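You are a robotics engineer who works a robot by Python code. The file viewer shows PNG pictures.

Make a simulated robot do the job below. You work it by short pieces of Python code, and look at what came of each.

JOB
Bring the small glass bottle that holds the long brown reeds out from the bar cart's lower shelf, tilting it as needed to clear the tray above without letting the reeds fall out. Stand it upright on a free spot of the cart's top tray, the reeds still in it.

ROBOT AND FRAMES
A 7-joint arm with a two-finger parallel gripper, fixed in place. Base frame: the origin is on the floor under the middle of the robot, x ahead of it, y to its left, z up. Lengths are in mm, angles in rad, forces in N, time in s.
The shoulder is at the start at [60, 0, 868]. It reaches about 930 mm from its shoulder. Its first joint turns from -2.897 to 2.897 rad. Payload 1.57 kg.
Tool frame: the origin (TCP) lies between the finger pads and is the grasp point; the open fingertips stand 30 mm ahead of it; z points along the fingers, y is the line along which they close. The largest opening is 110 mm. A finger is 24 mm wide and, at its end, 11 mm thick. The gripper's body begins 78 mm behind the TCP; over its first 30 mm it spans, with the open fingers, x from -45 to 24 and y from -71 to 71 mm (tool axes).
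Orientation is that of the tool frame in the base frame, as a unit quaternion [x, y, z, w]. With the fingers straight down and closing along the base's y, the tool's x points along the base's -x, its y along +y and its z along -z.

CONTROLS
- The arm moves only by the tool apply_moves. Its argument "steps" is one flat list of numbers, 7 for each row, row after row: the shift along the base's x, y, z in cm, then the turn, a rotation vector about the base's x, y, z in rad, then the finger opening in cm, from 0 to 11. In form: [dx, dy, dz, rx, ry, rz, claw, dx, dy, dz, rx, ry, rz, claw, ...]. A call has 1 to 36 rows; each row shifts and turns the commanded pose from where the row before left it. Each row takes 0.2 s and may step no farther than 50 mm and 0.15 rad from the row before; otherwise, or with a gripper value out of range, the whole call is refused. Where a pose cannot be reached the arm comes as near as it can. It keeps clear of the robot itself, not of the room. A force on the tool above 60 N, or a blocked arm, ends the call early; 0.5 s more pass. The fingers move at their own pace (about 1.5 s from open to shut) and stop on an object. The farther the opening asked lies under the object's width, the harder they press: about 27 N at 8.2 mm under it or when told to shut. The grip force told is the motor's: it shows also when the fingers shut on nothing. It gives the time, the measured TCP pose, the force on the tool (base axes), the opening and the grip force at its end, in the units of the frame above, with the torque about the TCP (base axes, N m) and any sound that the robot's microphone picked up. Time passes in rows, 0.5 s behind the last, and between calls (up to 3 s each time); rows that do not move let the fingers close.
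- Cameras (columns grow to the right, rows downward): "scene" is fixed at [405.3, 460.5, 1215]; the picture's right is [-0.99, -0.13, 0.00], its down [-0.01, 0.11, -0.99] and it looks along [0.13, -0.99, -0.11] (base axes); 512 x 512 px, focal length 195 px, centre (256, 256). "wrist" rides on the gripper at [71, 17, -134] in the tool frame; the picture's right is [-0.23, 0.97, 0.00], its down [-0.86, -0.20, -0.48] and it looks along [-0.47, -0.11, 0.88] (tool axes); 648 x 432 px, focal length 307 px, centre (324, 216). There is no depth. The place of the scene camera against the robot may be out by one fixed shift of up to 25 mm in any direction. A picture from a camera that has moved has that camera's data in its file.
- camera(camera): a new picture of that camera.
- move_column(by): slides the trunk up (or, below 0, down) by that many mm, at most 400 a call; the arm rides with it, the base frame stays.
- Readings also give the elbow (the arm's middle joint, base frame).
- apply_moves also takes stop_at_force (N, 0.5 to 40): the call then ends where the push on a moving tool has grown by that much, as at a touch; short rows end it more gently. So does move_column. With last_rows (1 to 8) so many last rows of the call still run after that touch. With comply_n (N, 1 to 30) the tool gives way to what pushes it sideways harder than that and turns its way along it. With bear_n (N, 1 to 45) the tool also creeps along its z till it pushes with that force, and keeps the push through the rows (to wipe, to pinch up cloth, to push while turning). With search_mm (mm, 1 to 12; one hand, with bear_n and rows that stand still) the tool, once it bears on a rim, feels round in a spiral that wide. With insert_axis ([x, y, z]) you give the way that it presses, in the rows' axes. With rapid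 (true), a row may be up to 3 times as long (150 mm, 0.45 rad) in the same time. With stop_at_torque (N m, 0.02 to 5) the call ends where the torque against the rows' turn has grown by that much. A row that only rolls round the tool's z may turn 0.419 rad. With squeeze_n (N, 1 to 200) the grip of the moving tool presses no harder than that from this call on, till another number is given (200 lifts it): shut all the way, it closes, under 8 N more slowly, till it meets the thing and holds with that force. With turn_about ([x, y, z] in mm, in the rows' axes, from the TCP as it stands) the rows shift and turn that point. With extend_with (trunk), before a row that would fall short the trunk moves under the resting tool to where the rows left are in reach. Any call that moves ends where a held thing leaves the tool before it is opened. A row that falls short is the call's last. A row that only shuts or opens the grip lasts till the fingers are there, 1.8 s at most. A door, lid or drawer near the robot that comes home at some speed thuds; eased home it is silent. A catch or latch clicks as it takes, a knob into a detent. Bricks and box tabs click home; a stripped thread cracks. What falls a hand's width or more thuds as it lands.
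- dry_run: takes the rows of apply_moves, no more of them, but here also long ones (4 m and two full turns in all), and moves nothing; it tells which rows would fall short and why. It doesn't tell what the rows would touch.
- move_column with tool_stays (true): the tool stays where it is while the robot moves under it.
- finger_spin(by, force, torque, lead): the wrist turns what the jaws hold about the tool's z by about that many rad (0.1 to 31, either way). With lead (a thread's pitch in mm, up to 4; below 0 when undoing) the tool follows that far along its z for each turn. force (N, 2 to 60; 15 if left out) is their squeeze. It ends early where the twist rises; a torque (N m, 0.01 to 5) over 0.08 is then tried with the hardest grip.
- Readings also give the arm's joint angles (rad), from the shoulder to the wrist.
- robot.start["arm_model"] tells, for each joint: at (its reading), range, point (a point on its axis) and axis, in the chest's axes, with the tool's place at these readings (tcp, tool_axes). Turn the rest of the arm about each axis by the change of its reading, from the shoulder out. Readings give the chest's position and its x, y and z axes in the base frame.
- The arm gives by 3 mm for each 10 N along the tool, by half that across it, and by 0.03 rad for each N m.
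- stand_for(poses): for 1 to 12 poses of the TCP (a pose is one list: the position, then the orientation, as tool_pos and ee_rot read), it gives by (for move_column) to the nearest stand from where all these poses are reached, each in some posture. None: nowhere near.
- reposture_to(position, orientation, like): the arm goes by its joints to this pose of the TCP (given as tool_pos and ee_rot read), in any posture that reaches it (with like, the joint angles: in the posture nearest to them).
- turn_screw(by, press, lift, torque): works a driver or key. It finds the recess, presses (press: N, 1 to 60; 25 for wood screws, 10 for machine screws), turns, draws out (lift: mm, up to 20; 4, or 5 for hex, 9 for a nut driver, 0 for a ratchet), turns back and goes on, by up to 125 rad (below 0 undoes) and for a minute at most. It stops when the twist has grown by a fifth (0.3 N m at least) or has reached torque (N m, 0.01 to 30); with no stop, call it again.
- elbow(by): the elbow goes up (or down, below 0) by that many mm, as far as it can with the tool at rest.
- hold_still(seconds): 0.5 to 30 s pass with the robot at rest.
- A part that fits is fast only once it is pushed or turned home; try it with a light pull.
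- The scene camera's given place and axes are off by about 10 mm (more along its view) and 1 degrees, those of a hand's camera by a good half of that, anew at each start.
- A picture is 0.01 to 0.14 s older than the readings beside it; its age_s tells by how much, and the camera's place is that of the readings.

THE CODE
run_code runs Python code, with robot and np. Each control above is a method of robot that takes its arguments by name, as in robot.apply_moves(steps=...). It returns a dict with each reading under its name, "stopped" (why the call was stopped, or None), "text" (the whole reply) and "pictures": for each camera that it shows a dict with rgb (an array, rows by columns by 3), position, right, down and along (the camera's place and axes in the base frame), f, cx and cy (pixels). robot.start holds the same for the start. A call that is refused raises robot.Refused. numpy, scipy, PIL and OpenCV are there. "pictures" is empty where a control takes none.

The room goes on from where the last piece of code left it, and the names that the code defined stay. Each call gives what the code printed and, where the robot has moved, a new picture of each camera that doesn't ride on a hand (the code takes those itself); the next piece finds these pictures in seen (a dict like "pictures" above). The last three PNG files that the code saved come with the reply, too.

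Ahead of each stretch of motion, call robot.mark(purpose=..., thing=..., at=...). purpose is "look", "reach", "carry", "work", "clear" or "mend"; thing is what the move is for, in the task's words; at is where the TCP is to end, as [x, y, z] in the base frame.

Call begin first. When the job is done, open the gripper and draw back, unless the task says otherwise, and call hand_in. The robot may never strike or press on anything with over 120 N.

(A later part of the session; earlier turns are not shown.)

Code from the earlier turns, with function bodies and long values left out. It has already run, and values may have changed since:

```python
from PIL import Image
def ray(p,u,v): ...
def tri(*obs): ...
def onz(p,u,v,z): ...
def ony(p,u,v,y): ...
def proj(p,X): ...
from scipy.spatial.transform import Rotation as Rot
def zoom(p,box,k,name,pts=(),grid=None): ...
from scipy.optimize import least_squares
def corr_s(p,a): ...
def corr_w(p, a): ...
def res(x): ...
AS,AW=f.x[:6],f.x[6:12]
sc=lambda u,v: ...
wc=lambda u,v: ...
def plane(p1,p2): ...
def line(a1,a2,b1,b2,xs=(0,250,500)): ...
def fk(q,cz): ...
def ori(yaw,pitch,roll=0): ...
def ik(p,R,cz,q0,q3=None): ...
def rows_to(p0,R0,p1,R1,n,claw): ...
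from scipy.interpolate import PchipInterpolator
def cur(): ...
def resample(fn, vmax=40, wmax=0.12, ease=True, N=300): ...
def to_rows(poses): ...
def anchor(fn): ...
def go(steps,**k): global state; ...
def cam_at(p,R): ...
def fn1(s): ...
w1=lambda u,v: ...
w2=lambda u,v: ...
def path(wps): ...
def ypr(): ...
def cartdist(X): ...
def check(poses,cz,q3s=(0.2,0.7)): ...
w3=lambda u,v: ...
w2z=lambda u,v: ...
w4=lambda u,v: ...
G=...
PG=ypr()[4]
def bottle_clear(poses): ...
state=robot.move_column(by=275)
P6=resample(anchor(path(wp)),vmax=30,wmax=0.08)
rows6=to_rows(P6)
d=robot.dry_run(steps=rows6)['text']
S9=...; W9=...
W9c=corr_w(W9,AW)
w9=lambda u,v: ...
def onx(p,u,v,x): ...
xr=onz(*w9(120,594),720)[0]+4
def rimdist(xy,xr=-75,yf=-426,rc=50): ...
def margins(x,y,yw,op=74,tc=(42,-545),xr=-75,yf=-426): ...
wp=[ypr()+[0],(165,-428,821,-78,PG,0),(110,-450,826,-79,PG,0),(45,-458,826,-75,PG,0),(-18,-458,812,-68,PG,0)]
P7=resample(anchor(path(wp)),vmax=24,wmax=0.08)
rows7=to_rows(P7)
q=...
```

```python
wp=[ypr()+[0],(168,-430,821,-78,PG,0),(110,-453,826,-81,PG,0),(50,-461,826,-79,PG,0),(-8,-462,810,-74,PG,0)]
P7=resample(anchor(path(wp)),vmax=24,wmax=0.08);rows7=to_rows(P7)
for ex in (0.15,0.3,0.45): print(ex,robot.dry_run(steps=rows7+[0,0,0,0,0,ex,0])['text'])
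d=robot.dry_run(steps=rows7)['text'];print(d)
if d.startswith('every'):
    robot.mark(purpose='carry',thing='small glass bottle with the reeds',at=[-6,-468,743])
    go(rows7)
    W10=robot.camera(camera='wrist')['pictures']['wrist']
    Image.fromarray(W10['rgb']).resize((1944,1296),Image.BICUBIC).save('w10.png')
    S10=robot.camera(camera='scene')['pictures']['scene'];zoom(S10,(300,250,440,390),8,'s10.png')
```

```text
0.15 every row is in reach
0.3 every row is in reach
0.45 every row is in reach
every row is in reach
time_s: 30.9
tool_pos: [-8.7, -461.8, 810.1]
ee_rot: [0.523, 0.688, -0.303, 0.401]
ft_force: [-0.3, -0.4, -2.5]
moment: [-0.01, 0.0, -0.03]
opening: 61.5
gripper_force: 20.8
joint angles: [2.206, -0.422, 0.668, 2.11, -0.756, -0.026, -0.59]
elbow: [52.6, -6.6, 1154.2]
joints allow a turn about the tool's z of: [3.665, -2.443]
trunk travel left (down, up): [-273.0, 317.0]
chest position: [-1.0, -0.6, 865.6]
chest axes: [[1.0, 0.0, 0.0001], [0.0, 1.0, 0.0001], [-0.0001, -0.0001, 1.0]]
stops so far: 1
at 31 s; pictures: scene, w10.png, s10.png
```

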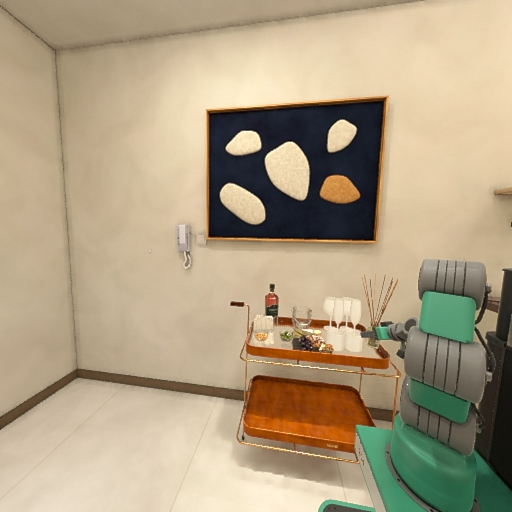

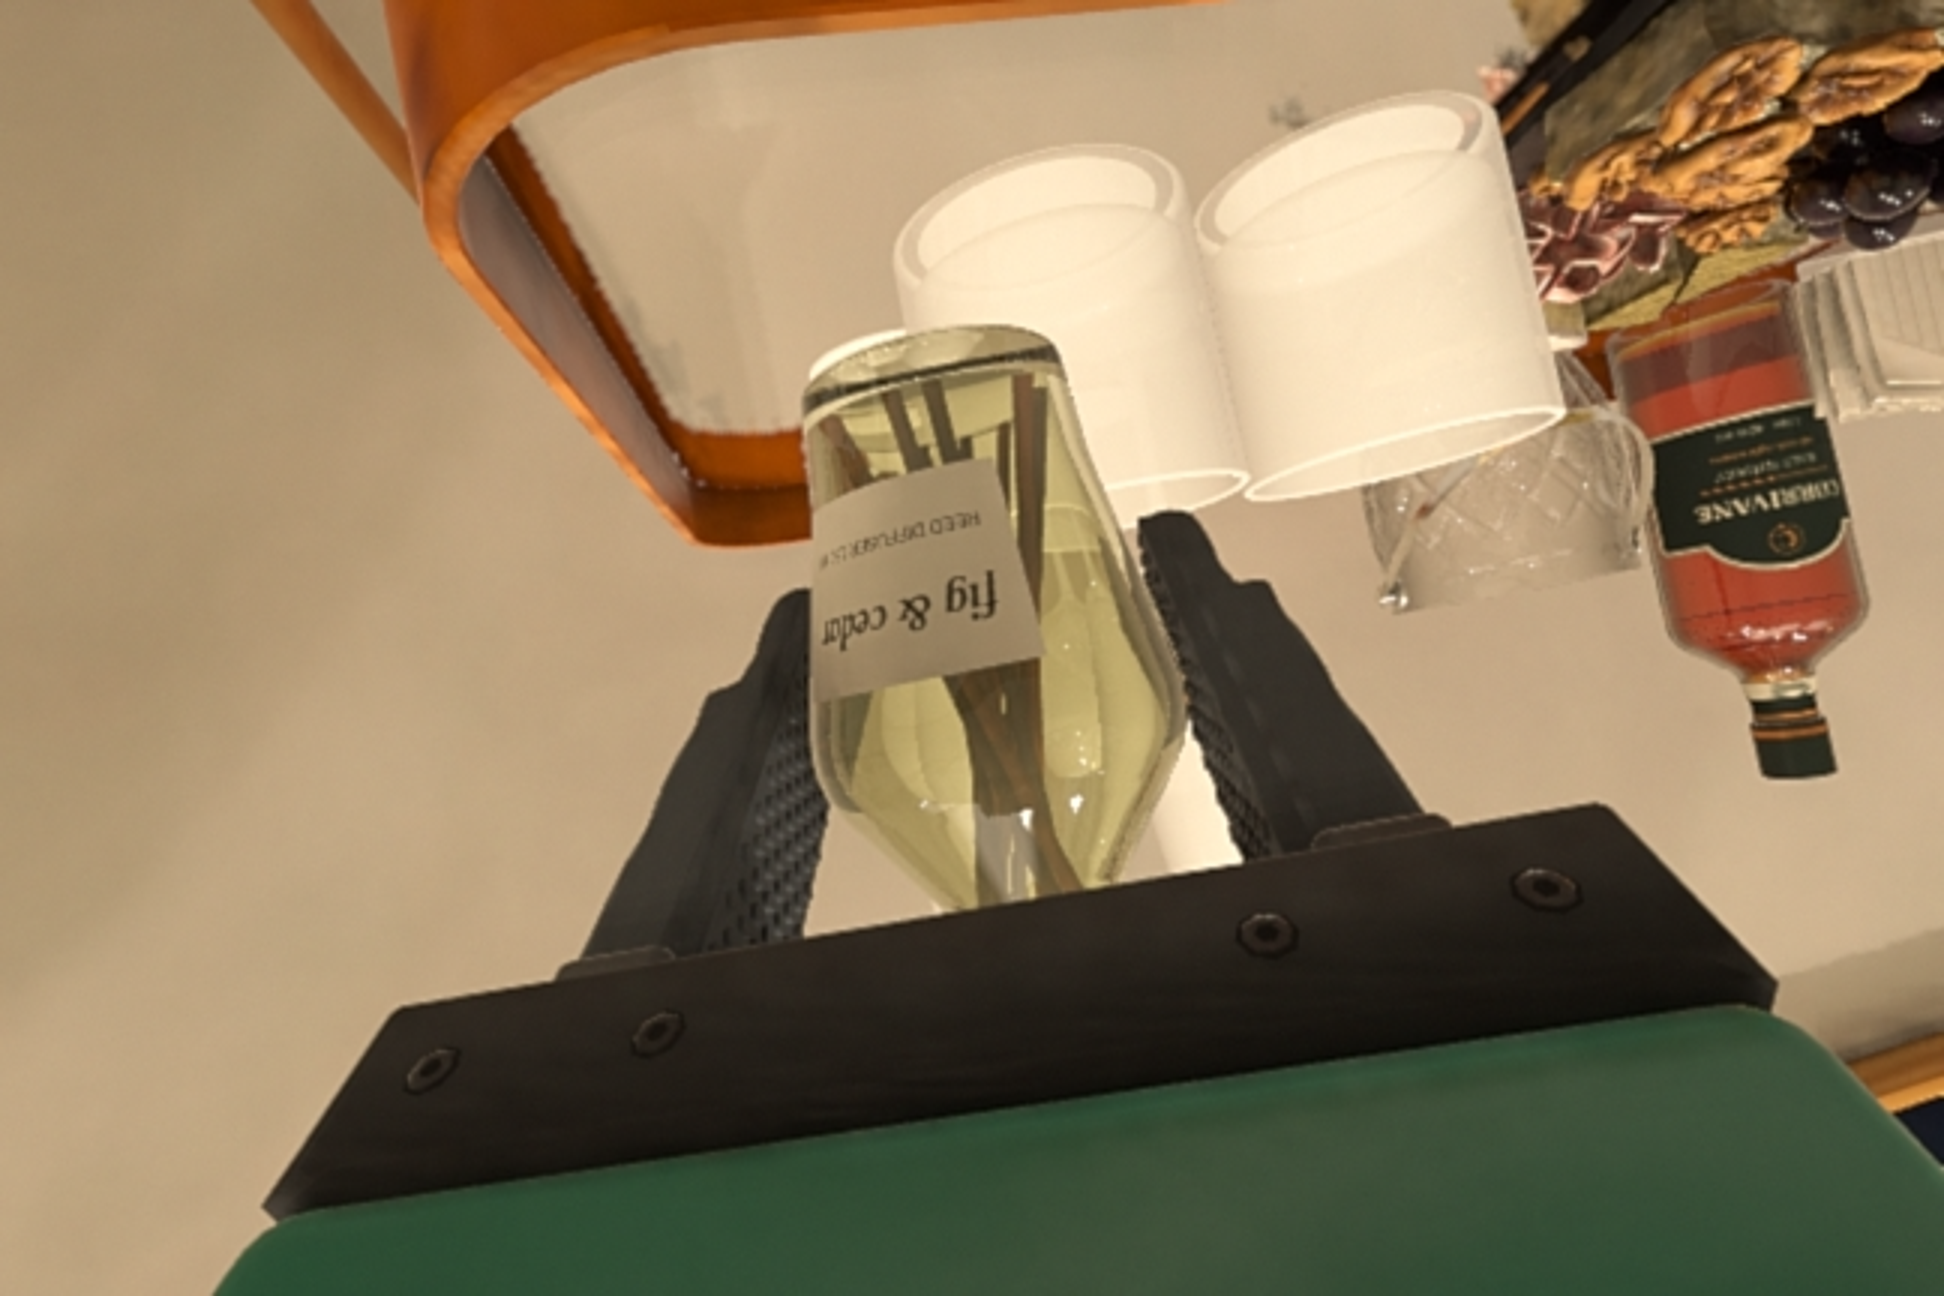

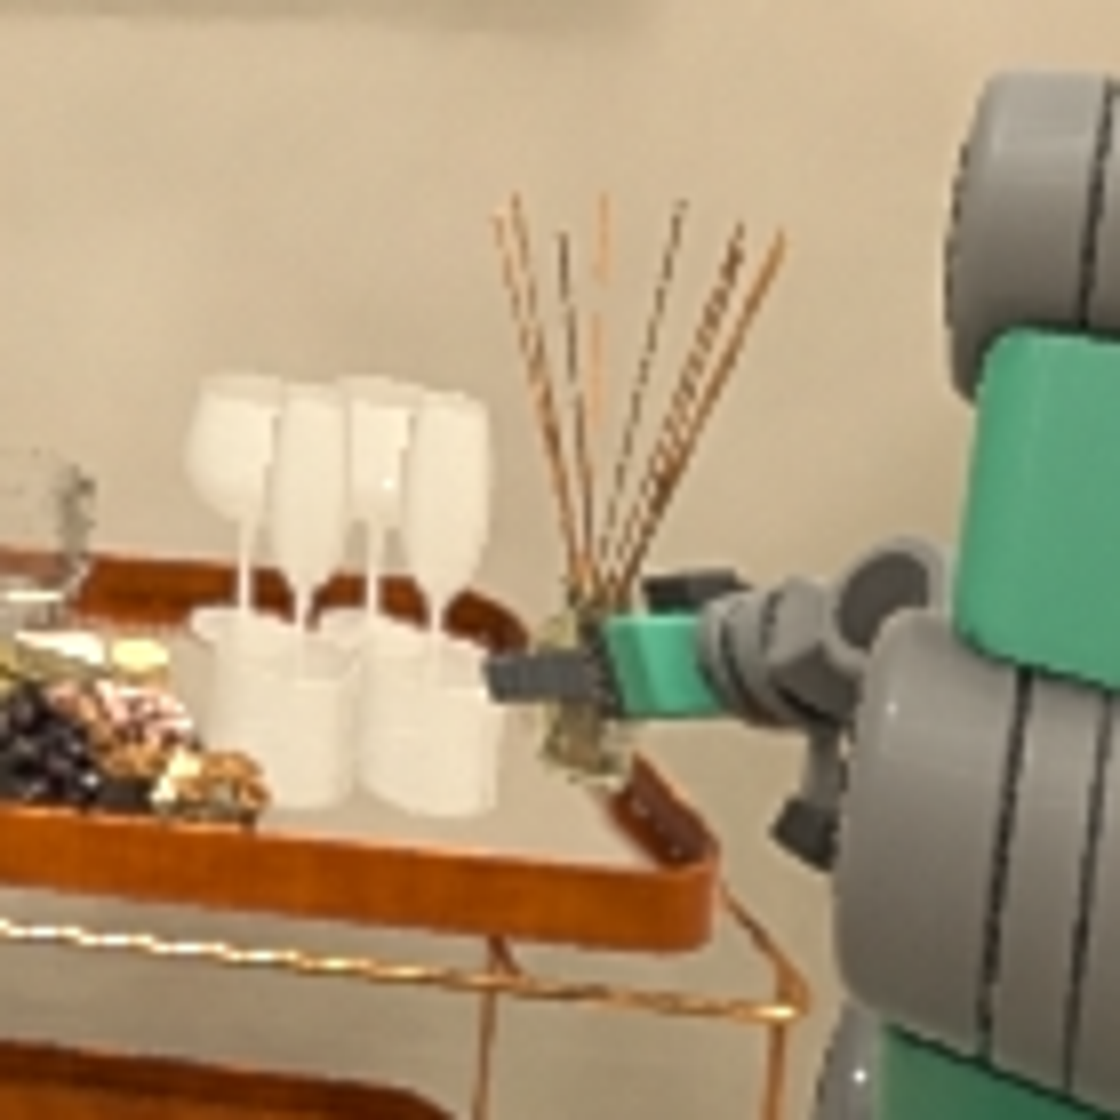

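```python
W10c=corr_w(W10,AW);w10=lambda u,v:(W10c,u/3,v/3);print(W10c['position'])
print('right rim',line(w10(475,305),w10(660,515),w9(0,578),w9(248,612),xs=(-78,))) 
for uv in [(1150,5),(900,25),(700,47),(600,75),(520,112),(472,165),(458,220),(490,300),(600,428)]: print('rim inner',onz(*w10(*uv),722))
print('floor',[onx(*w10(*uv),-73) for uv in[(530,225),(600,340),(680,465)]])
for z in (686,690):
    pts=np.array([onz(*w10(*uv),z)[:2] for uv in[(895,255),(930,200),(1000,160),(1090,143),(1160,165)]])
    f=least_squares(lambda c:np.hypot(*(pts-c[:2]).T)-c[2],[42,-545,40]);print(z,f.x.round(1),f.fun.round(1))
    pts=np.array([onz(*w9(*uv),z)[:2] for uv in[(224,400),(270,368),(350,355),(450,365),(515,392)]])
    f=least_squares(lambda c:np.hypot(*(pts-c[:2]).T)-c[2],[42,-545,40]);print(z,f.x.round(1),f.fun.round(1))
def tang(c,obs):
    out=[]
    for o_ in obs:
        o,d=ray(*o_);n=np.array([-d[1],d[0]])/np.hypot(*d[:2]);out.append(abs((c[:2]-o[:2])@n)-c[2])
    return out
f=least_squares(tang,[42,-545,40],args=([w10(902,310),w10(1225,380),w9(245,560),w9(548,530)],));print('tumbler by tangents',f.x.round(1),f.fun.round(1));TC=f.x
print([ (x,y,margins(x,y,-74,tc=TC[:2],xr=-73,yf=-426)) for x,y in[(-6,-468),(-8,-466),(-2,-466)]])
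an=np.linspace(0,2*np.pi,24)
zoom(W10c,(100,0,500,250),4,'w10b.png',[[-5+23*np.cos(a),-467+23*np.sin(a),689] for a in an]+[[TC[0]+TC[2]*np.cos(a),TC[1]+TC[2]*np.sin(a),689] for a in an])
```

```text
[ -37.30146151 -309.23456022  808.18836069]
right rim [array([-78. , 224.2, 731.1])]
rim inner [  24.2 -426.4  722. ]
rim inner [ -11.2 -426.   722. ]
rim inner [ -37.4 -426.8  722. ]
rim inner [ -50.7 -430.2  722. ]
rim inner [ -62.5 -435.9  722. ]
rim inner [ -72.4 -446.3  722. ]
rim inner [ -79.5 -459.9  722. ]
rim inner [ -84.4 -487.4  722. ]
rim inner [ -84.1 -568.   722. ]
floor [array([ -73. , -478.5,  713.7]), array([ -73. , -527.5,  715.2]), array([ -73. , -640.2,  715.2])]
686 [  44.4 -560.1   39.6] [ 0.3 -0.7  0.3  0.3 -0.3]
686 [  39.8 -558.9   40.4] [-0.2 -0.1  0.9 -1.1  0.4]
690 [  41.7 -551.9   38.3] [ 0.3 -0.7  0.3  0.3 -0.2]
690 [  43.9 -548.8   39.1] [-0.2 -0.1  0.9 -1.1  0.4]
tumbler by tangents [  42.9 -552.6   41.1] [-0.3 -0.3  0.3  0.3]
[(-6, -468, array([22.2, 16.4, 24.2, 15. ])), (-8, -466, array([24.4, 14.9, 27. , 13. ])), (-2, -466, array([24.1, 19.6, 24.1, 13. ]))]
at 31 s; pictures: w10b.png
```

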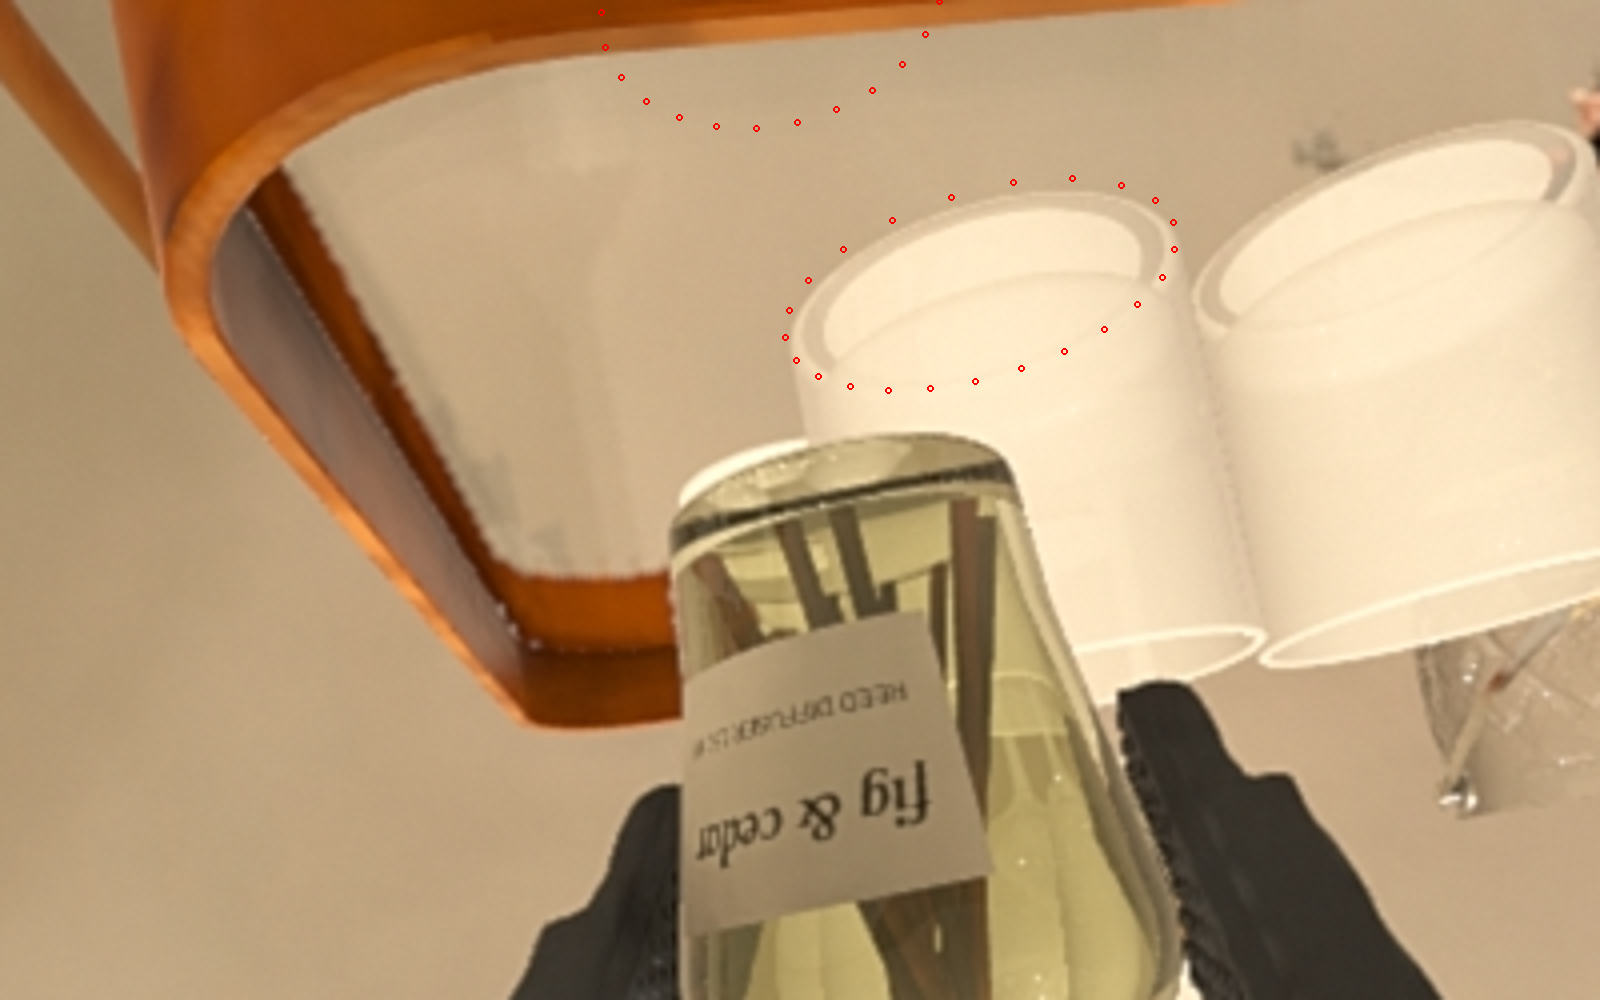

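```python
print(margins(-13,-476,-74,tc=TC[:2],xr=-81))
p0,R0_=cur()
zg=G[1][:,2];zc=R0_[:,2]
Rf=Rot.from_rotvec([0,0,np.arctan2(zc[1],zc[0])-np.arctan2(zg[1],zg[0])]).as_matrix()@G[1]
print('attitude error',Rot.from_matrix(Rf@R0_.T).as_rotvec().round(4))
pf=PchipInterpolator([0,.5,1],[p0,[-12,-473,783],[-13,-476,750]])
P8=resample(anchor(lambda s:(pf(s),Rf,0)),vmax=16)
robot.mark(purpose='carry',thing='small glass bottle with the reeds',at=[-13,-476,742])
r=go(to_rows(P8))
if r['stopped'] is None and r['ft_force'][2]<0:
    r=go([0,0,-0.12,0,0,0,0]*14,stop_at_force=3)
W11=robot.camera(camera='wrist')['pictures']['wrist']
Image.fromarray(W11['rgb']).resize((1296,864),Image.BICUBIC).save('w11.png')
S11=robot.camera(camera='scene')['pictures']['scene'];zoom(S11,(300,250,440,390),8,'s11.png')
```

```text
[15.3 17.1 21.3 23. ]
attitude error [ 0.006  -0.0003 -0.0011]
time_s: 32.5
tool_pos: [-12.5, -476.1, 748.1]
ee_rot: [0.525, 0.69, -0.3, 0.398]
ft_force: [-0.4, -0.8, -2.2]
moment: [-0.01, 0.01, 0.02]
opening: 61.5
gripper_force: 20.9
joint angles: [2.185, -0.269, 0.761, 2.026, -0.747, -0.147, -0.686]
elbow: [22.6, -54.3, 1133.9]
joints allow a turn about the tool's z of: [3.665, -2.443]
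trunk travel left (down, up): [-273.0, 317.0]
chest position: [0.5, -1.5, 862.8]
chest axes: [[1.0, 0.0, 0.0001], [0.0, 1.0, 0.0001], [-0.0001, -0.0001, 1.0]]
stops so far: 1
time_s: 34.6
tool_pos: [-12.3, -476.7, 743.7]
ee_rot: [0.524, 0.69, -0.3, 0.399]
ft_force: [0.2, 0.6, 0.7]
moment: [-0.02, 0.02, 0.03]
opening: 61.5
gripper_force: 20.7
joint angles: [2.187, -0.257, 0.771, 2.019, -0.749, -0.159, -0.698]
elbow: [20.3, -57.1, 1131.4]
joints allow a turn about the tool's z of: [3.665, -2.443]
trunk travel left (down, up): [-270.0, 320.0]
chest position: [0.5, -1.4, 862.8]
chest axes: [[1.0, 0.0, 0.0], [0.0, 1.0, 0.0], [0.0, 0.0, 1.0]]
stops so far: 1
stopped in row 8: the force on the tool changed by as much as was asked; the commanded pose now lies on the row's line, as far along as the tool got
at 35 s; pictures: scene, w11.png, s11.png
```

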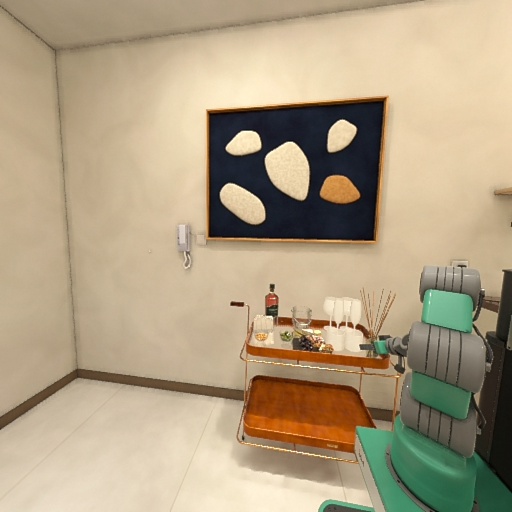

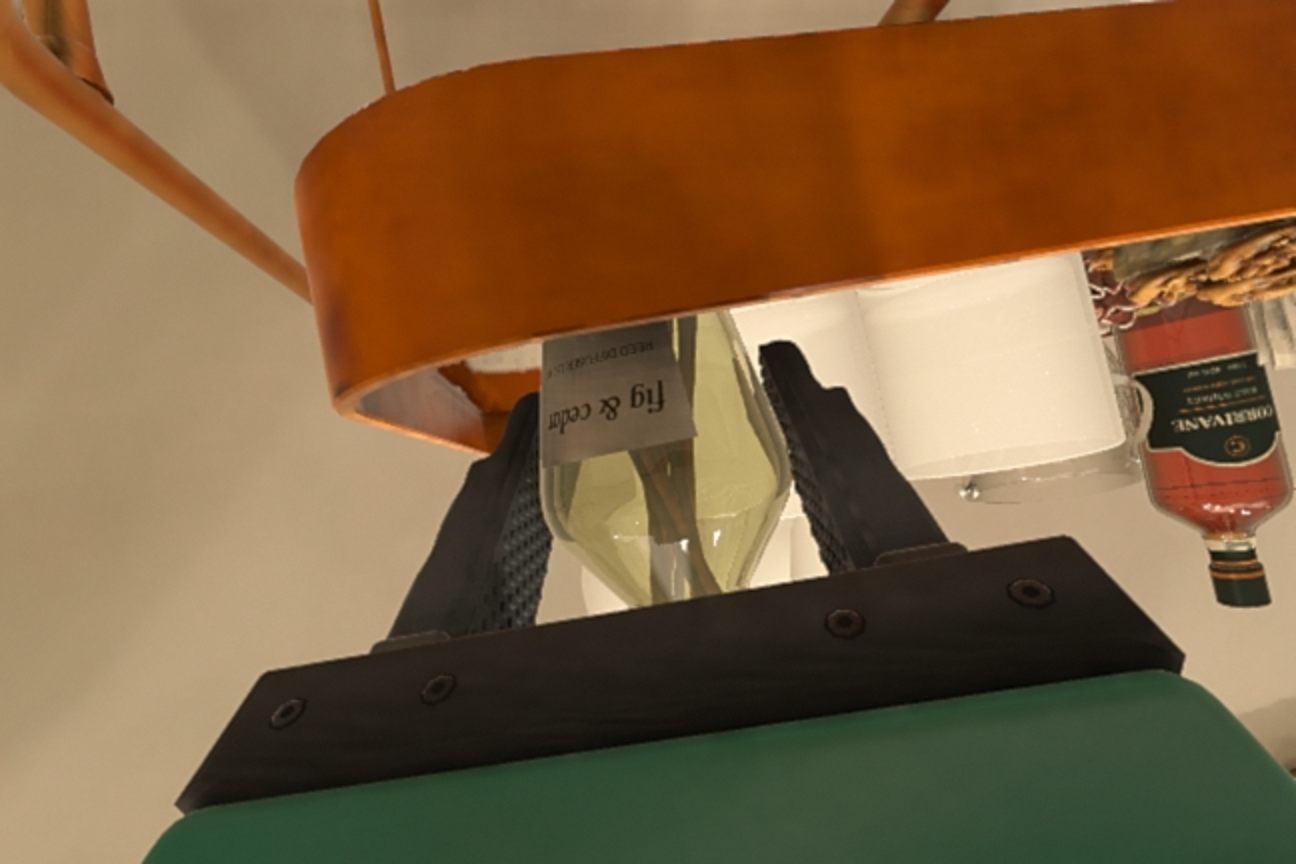

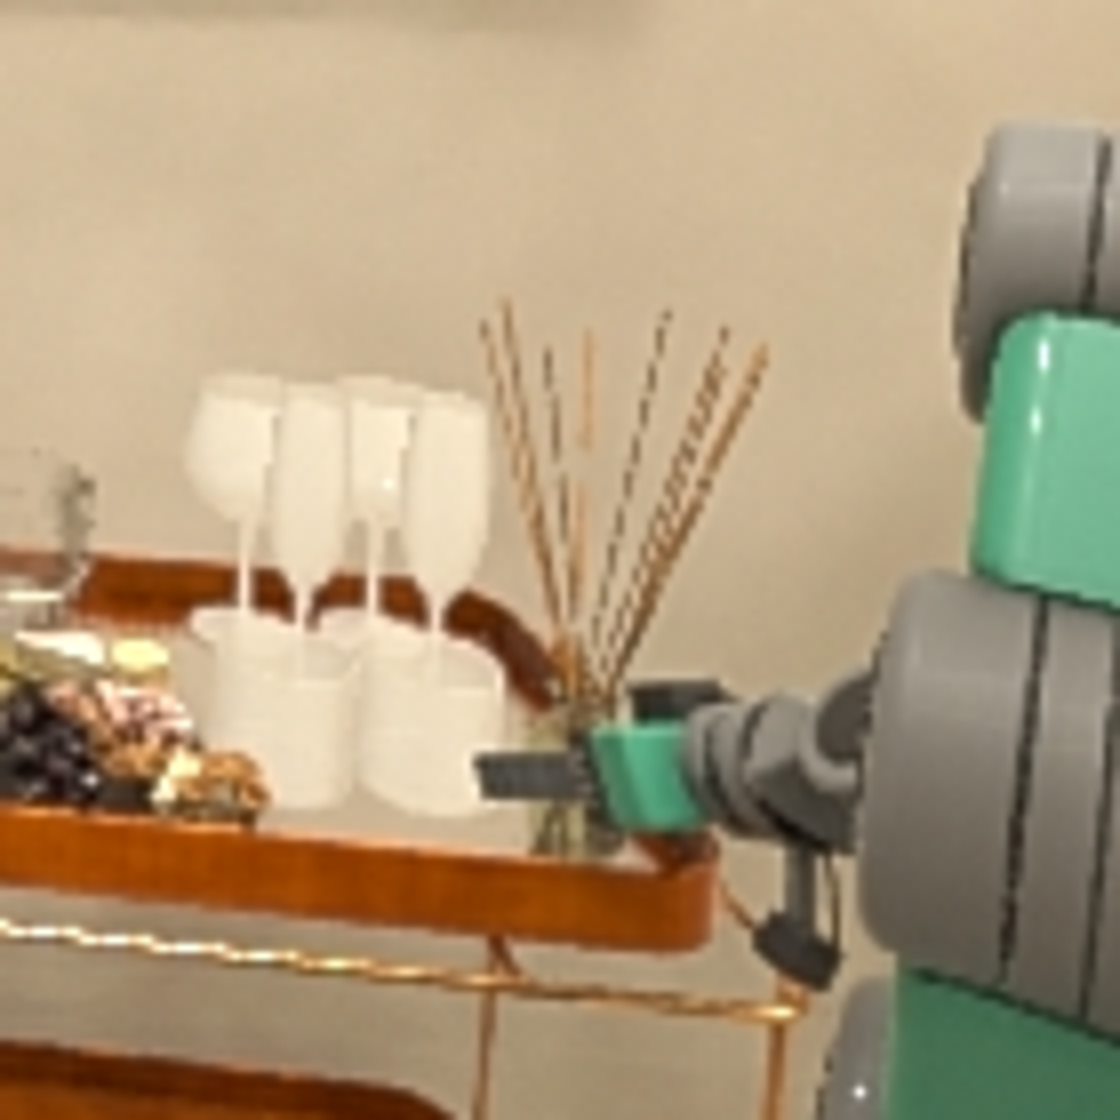

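```python
a=ypr();p0,R0_=cur();z=R0_[:,2];h=np.array([z[0],z[1],0]);h/=np.linalg.norm(h)
wp=[a+[7.6],list(p0-z*35)+[a[3],a[4],7.6],list(p0-z*70)+[a[3]-1,a[4]+2,7.6],list(p0-h*108+[10,0,68])+[a[3]-5,a[4]+14,11]]
P9=resample(anchor(path(wp)),vmax=20,wmax=0.07);rows9=to_rows(P9)
q=np.array(state['joint angles'])
for p,R,c in P9:
    q,e=ik(p,R,863,q,0.72);P=fk(q,863)[2];print(p.round(),round(float(c),1),q.round(2),P[2].round(),P[3].round(),P[4].round())
d=robot.dry_run(steps=rows9)['text'];print(d)
print(robot.dry_run(steps=rows9+[-1.5,1.5,0,0,0,0,11])['text'])
if d.startswith('every'):
    robot.mark(purpose='clear',thing='small glass bottle with the reeds',at=[float(v) for v in P9[-1][0]])
    r=go([0,0,0,0,0,0,7.6])
    if r['opening']>72:
        go(rows9)
    W12=robot.camera(camera='wrist')['pictures']['wrist']
    Image.fromarray(W12['rgb']).resize((1296,864),Image.BICUBIC).rotate(180).save('w12.png')
    S12=robot.camera(camera='scene')['pictures']['scene'];zoom(S12,(220,270,420,470),6,'s12.png')
```

```text
[ -12. -477.  744.] 7.6 [ 2.19 -0.22  0.72  2.05 -0.75 -0.17 -0.71] [  80.   28. 1016.] [  18.  -60. 1135.] [ -95. -218.  912.]
[ -14. -472.  747.] 7.6 [ 2.2  -0.24  0.72  2.06 -0.76 -0.16 -0.72] [  82.   30. 1015.] [  20.  -56. 1136.] [ -96. -213.  915.]
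[ -16. -462.  752.] 7.6 [ 2.24 -0.27  0.72  2.09 -0.78 -0.13 -0.73] [  87.   33. 1014.] [  24.  -46. 1139.] [ -98. -202.  919.]
[ -21. -448.  761.] 7.6 [ 2.29 -0.33  0.72  2.13 -0.81 -0.09 -0.74] [  94.   38. 1011.] [  32.  -33. 1142.] [-100. -185.  926.]
[ -25. -433.  770.] 7.6 [ 2.33 -0.4   0.72  2.16 -0.83 -0.04 -0.74] [ 102.   44. 1007.] [  43.  -18. 1144.] [-101. -169.  935.]
[ -29. -418.  779.] 7.6 [ 2.37 -0.48  0.72  2.19 -0.83  0.03 -0.72] [ 112.   50. 1002.] [ 5.900e+01 -1.000e+00  1.145e+03] [ -97. -155.  948.]
[ -30. -404.  789.] 7.9 [ 2.38 -0.58  0.72  2.21 -0.81  0.11 -0.67] [122.  59. 994.] [  80.   18. 1144.] [ -90. -142.  963.]
[ -31. -390.  798.] 8.8 [ 2.39 -0.68  0.72  2.22 -0.78  0.21 -0.6 ] [132.  67. 985.] [ 100.   38. 1140.] [ -81. -133.  981.]
[ -32. -380.  806.] 9.9 [ 2.37 -0.76  0.72  2.22 -0.74  0.31 -0.53] [137.  75. 977.] [ 115.   53. 1135.] [ -72. -130.  997.]
[ -32. -375.  810.] 10.6 [ 2.35 -0.79  0.72  2.21 -0.7   0.37 -0.49] [139.  79. 973.] [ 121.   61. 1132.] [ -67. -130. 1007.]
[ -32. -373.  812.] 11.0 [ 2.34 -0.81  0.72  2.2  -0.69  0.39 -0.47] [139.  82. 971.] [ 122.   65. 1130.] [ -65. -130. 1012.]
would fall short: row 5, 6, 7 (row 5: the arm would meet the robot's body; short by 13.0 mm and 0.017 rad; another posture of the arm reaches the last pose; with extend_with the robot looks for a place from which the rows are in reach)
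would fall short: row 5, 6, 7, 11 (row 5: the arm would meet the robot's body; short by 13.0 mm and 0.017 rad; no clear posture reaches the last pose from here; it does with the tool turned by [-0.035, 0.175, -0.192] rad about the base axes; with extend_with the robot looks for a place from which the rows are in reach)
at 35 s; pictures: scene
```

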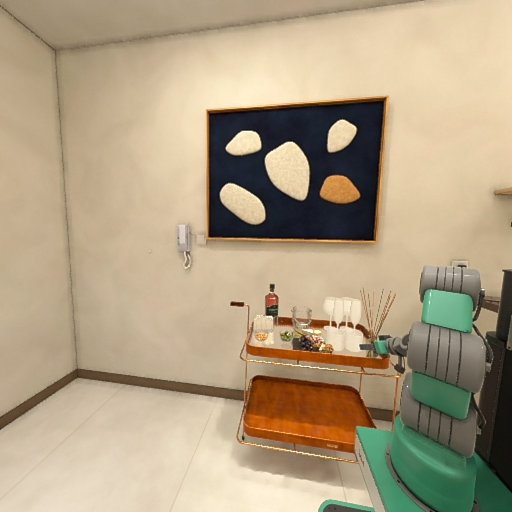

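```python
a=ypr();p0,R0_=cur();h0=np.array([np.cos(np.radians(a[3])),np.sin(np.radians(a[3])),0]);B=p0-3*h0
def retreat(yend,send,pend,rise):
    def fn(s):
        yw=a[3]+(yend-a[3])*(1-(1-s)**1.6);pt=a[4]+(pend-a[4])*s**1.5
        h=np.array([np.cos(np.radians(yw)),np.sin(np.radians(yw)),0])
        return B+h*(3-send*s)+[0,0,rise*s],ori(yw,pt),7.6+(11-7.6)*np.clip((s-0.7)/0.3,0,1)
    return resample(anchor(fn),vmax=18,wmax=0.07)
def fclear(P):
    out=[]
    for p,R,c in P:
        F=np.array([p+R@[aa,s*(c*5+t),cc] for aa in(-12,0,12) for s in(-1,1) for cc,tt in[(30,11),(20,12),(10,17),(0,18),(-20,20),(-40,22)] for t in(0,tt)])
        body=np.array([p+R@[-45,b,cc] for b in(-40,0,40) for cc in(-78,-110)])
        out.append((round((np.hypot(*(F[:,:2]-TC[:2]).T)-42).min()),round(np.hypot(np.maximum(rimdist(F[:,:2],-81),0),np.maximum(F[:,2]-722,0)).min()),round((np.hypot(*(F[:,:2]-B[:2]).T)-31.5).min()),round((np.hypot(*(body[:,:2]-B[:2]).T)-np.maximum(18,12+0.3*(body[:,2]-798))).min())))
    return out
for yend,send,pend,rise in[(-86,105,44,65),(-90,105,44,65),(-90,100,48,60),(-95,100,46,60)]:
    P=retreat(yend,send,pend,rise);rw=to_rows(P)
    print(yend,send,pend,P[-1][0].round(),fclear(P));print('  ',robot.dry_run(steps=rw)['text'][:110])
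    for dx,dy in[(-1.5,0),(0,1.5)]:
        r2=list(rw)
        for i in range(3): r2[7*i]+=dx/3;r2[7*i+1]+=dy/3
        print('    ',dx,dy,robot.dry_run(steps=r2)['text'][:110])
```

```text
-86 105 44 [ -20. -372.  809.] [(14, 17, 7, 23), (19, 18, 6, 27), (28, 20, 6, 34), (41, 23, 7, 44), (55, 25, 8, 53), (69, 31, 14, 62), (83, 40, 25, 70), (98, 49, 42, 78), (108, 54, 53, 83), (113, 57, 59, 86)]
   every row is in reach
     -1.5 0 every row is in reach
     0 1.5 every row is in reach
-90 105 44 [ -13. -372.  809.] [(14, 17, 7, 23), (18, 17, 6, 27), (27, 20, 6, 34), (40, 23, 7, 44), (53, 25, 8, 53), (66, 31, 14, 62), (80, 40, 25, 70), (94, 49, 42, 78), (104, 54, 53, 83), (109, 57, 59, 86)]
   every row is in reach
     -1.5 0 every row is in reach
     0 1.5 every row is in reach
-90 100 48 [ -13. -377.  804.] [(14, 17, 7, 23), (18, 17, 6, 26), (26, 19, 6, 33), (39, 22, 6, 42), (51, 23, 7, 50), (64, 28, 13, 57), (77, 36, 23, 64), (90, 44, 39, 70), (100, 49, 50, 74), (105, 51, 56, 76)]
   every row is in reach
     -1.5 0 every row is in reach
     0 1.5 every row is in reach
-95 100 46 [  -5. -377.  804.] [(14, 17, 7, 23), (17, 17, 6, 26), (23, 18, 6, 31), (32, 21, 6, 38), (41, 23, 6, 46), (51, 24, 8, 53), (62, 30, 14, 60), (74, 37, 24, 66), (86, 44, 40, 73), (95, 49, 50, 77), (99, 52, 56, 79)]
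   every row is in reach
     -1.5 0 every row is in reach
     0 1.5 every row is in reach
at 35 s; pictures: scene
```

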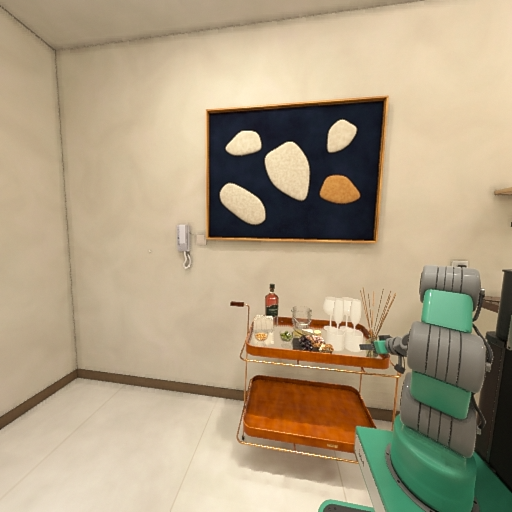

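```python
P9=retreat(-90,105,47,63);rows9=to_rows(P9)
d=robot.dry_run(steps=rows9)['text'];print(d)
if d.startswith('every'):
    robot.mark(purpose='clear',thing='small glass bottle with the reeds',at=[float(v) for v in P9[-1][0]])
    r=go([0,0,0,0,0,0,7.6])
    if r['opening']>72:
        go(rows9)
    W12=robot.camera(camera='wrist')['pictures']['wrist']
    Image.fromarray(W12['rgb']).resize((1296,864),Image.BICUBIC).rotate(180).save('w12.png')
    S12=robot.camera(camera='scene')['pictures']['scene'];zoom(S12,(220,270,420,470),6,'s12.png')
```

```text
every row is in reach
time_s: 35.1
tool_pos: [-12.4, -476.7, 743.6]
ee_rot: [0.525, 0.69, -0.3, 0.398]
ft_force: [-0.2, 0.4, 0.3]
mean force: [0.13, 0.34, 0.09]
moment: [0.02, 0.0, -0.01]
opening: 75.9
gripper_force: 0.0
joint angles: [2.187, -0.257, 0.771, 2.019, -0.749, -0.159, -0.7]
elbow: [20.3, -57.1, 1131.4]
joints allow a turn about the tool's z of: [3.665, -2.443]
trunk travel left (down, up): [-270.0, 320.0]
chest position: [0.5, -1.4, 862.8]
chest axes: [[1.0, 0.0, 0.0001], [0.0, 1.0, 0.0], [-0.0001, 0.0, 1.0]]
stops so far: 1
time_s: 37.4
tool_pos: [-13.7, -371.6, 807.0]
ee_rot: [0.658, 0.659, -0.256, 0.259]
ft_force: [-1.1, -0.2, 0.0]
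moment: [-0.03, -0.04, 0.01]
opening: 109.6
gripper_force: 0.2
joint angles: [2.025, -0.744, 0.438, 2.403, -0.321, 0.333, -0.236]
elbow: [111.6, 105.3, 1140.3]
joints allow a turn about the tool's z of: [3.142, -2.793]
trunk travel left (down, up): [-270.0, 320.0]
chest position: [0.4, -1.5, 862.8]
chest axes: [[1.0, 0.0, 0.0001], [0.0, 1.0, 0.0001], [-0.0001, -0.0001, 1.0]]
stops so far: 1
at 37 s; pictures: scene, w12.png, s12.png
```

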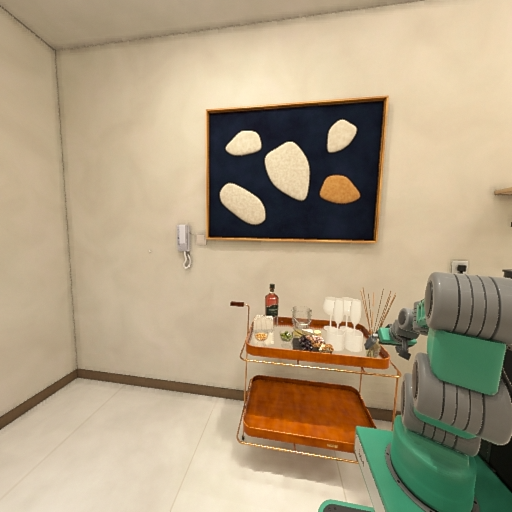

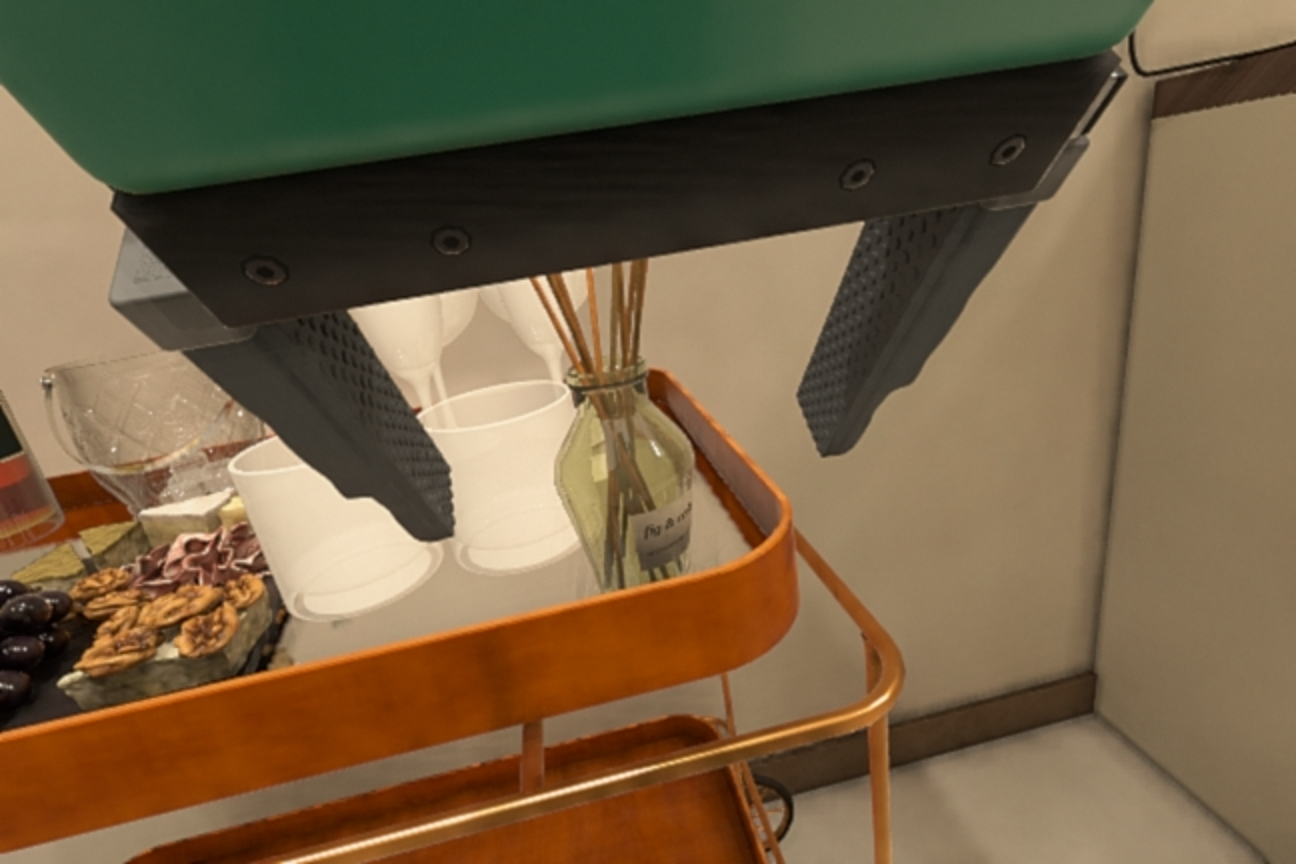

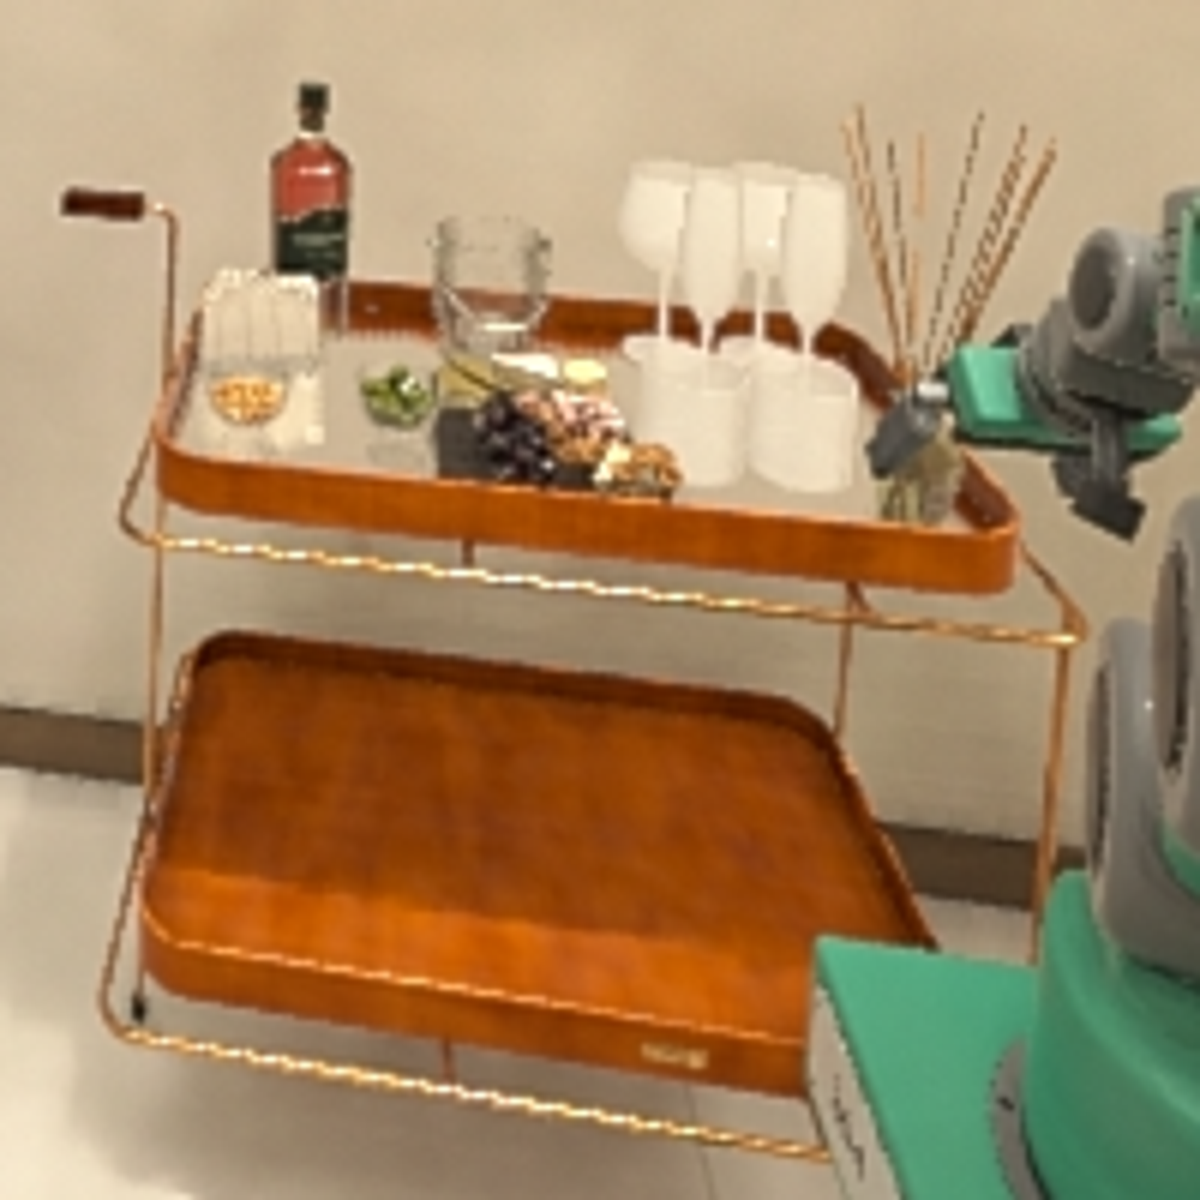

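```python
W12c=corr_w(W12,AW);w12=lambda u,v:(W12c,(1296-u)/2,(864-v)/2)
print('neck',ony(*w12(607,374),-474),'shoulder',ony(*w12(625,470),-474),'low',ony(*w12(643,580),-474))
zoom(W12c,(250,100,430,320),5,'chk.png',[[B[0],B[1],z] for z in(690,720,750,775,798)])
Image.open('chk.png').rotate(180).save('chk.png')
```

```text
neck [ -16.1 -474.   791.8] shoulder [ -16.2 -474.   747.4] low [ -15.1 -474.   690.4]
at 37 s; pictures: chk.png
```

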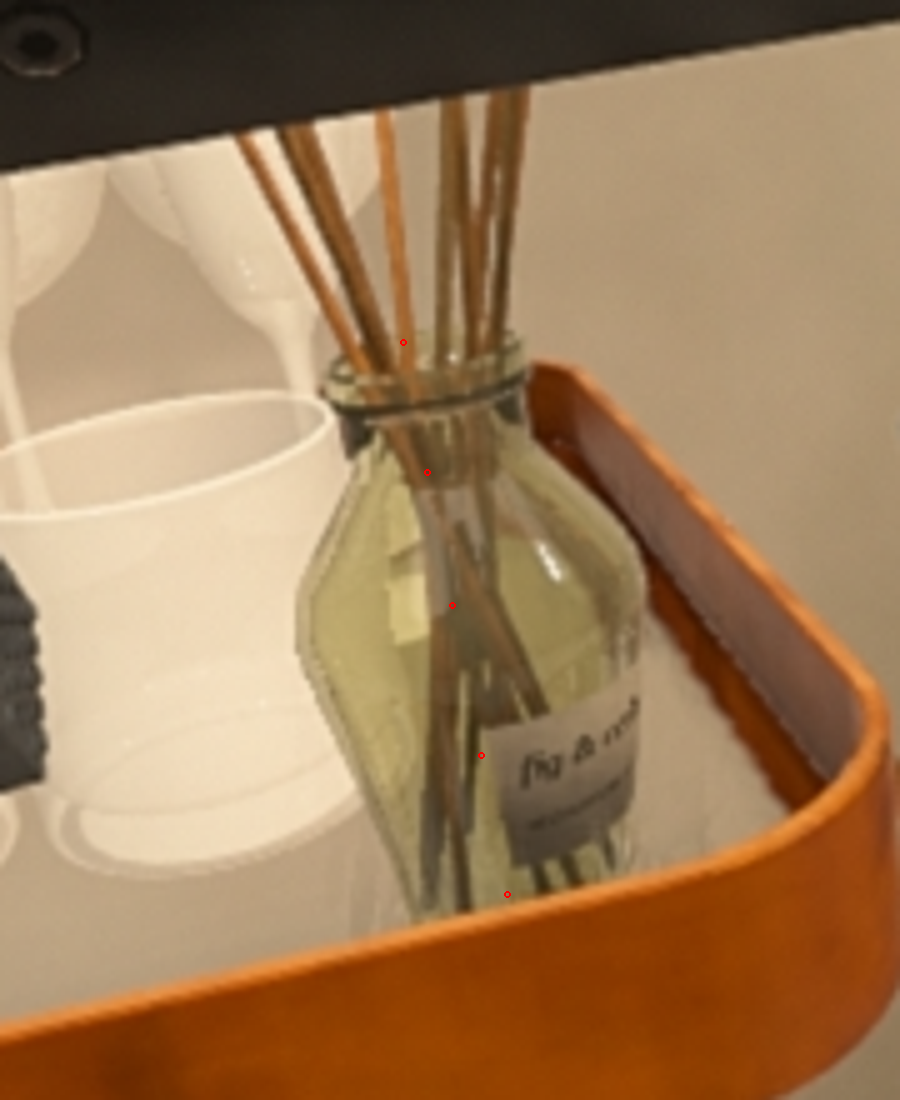

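Request:
hand_in()

```text
Handed in.
```

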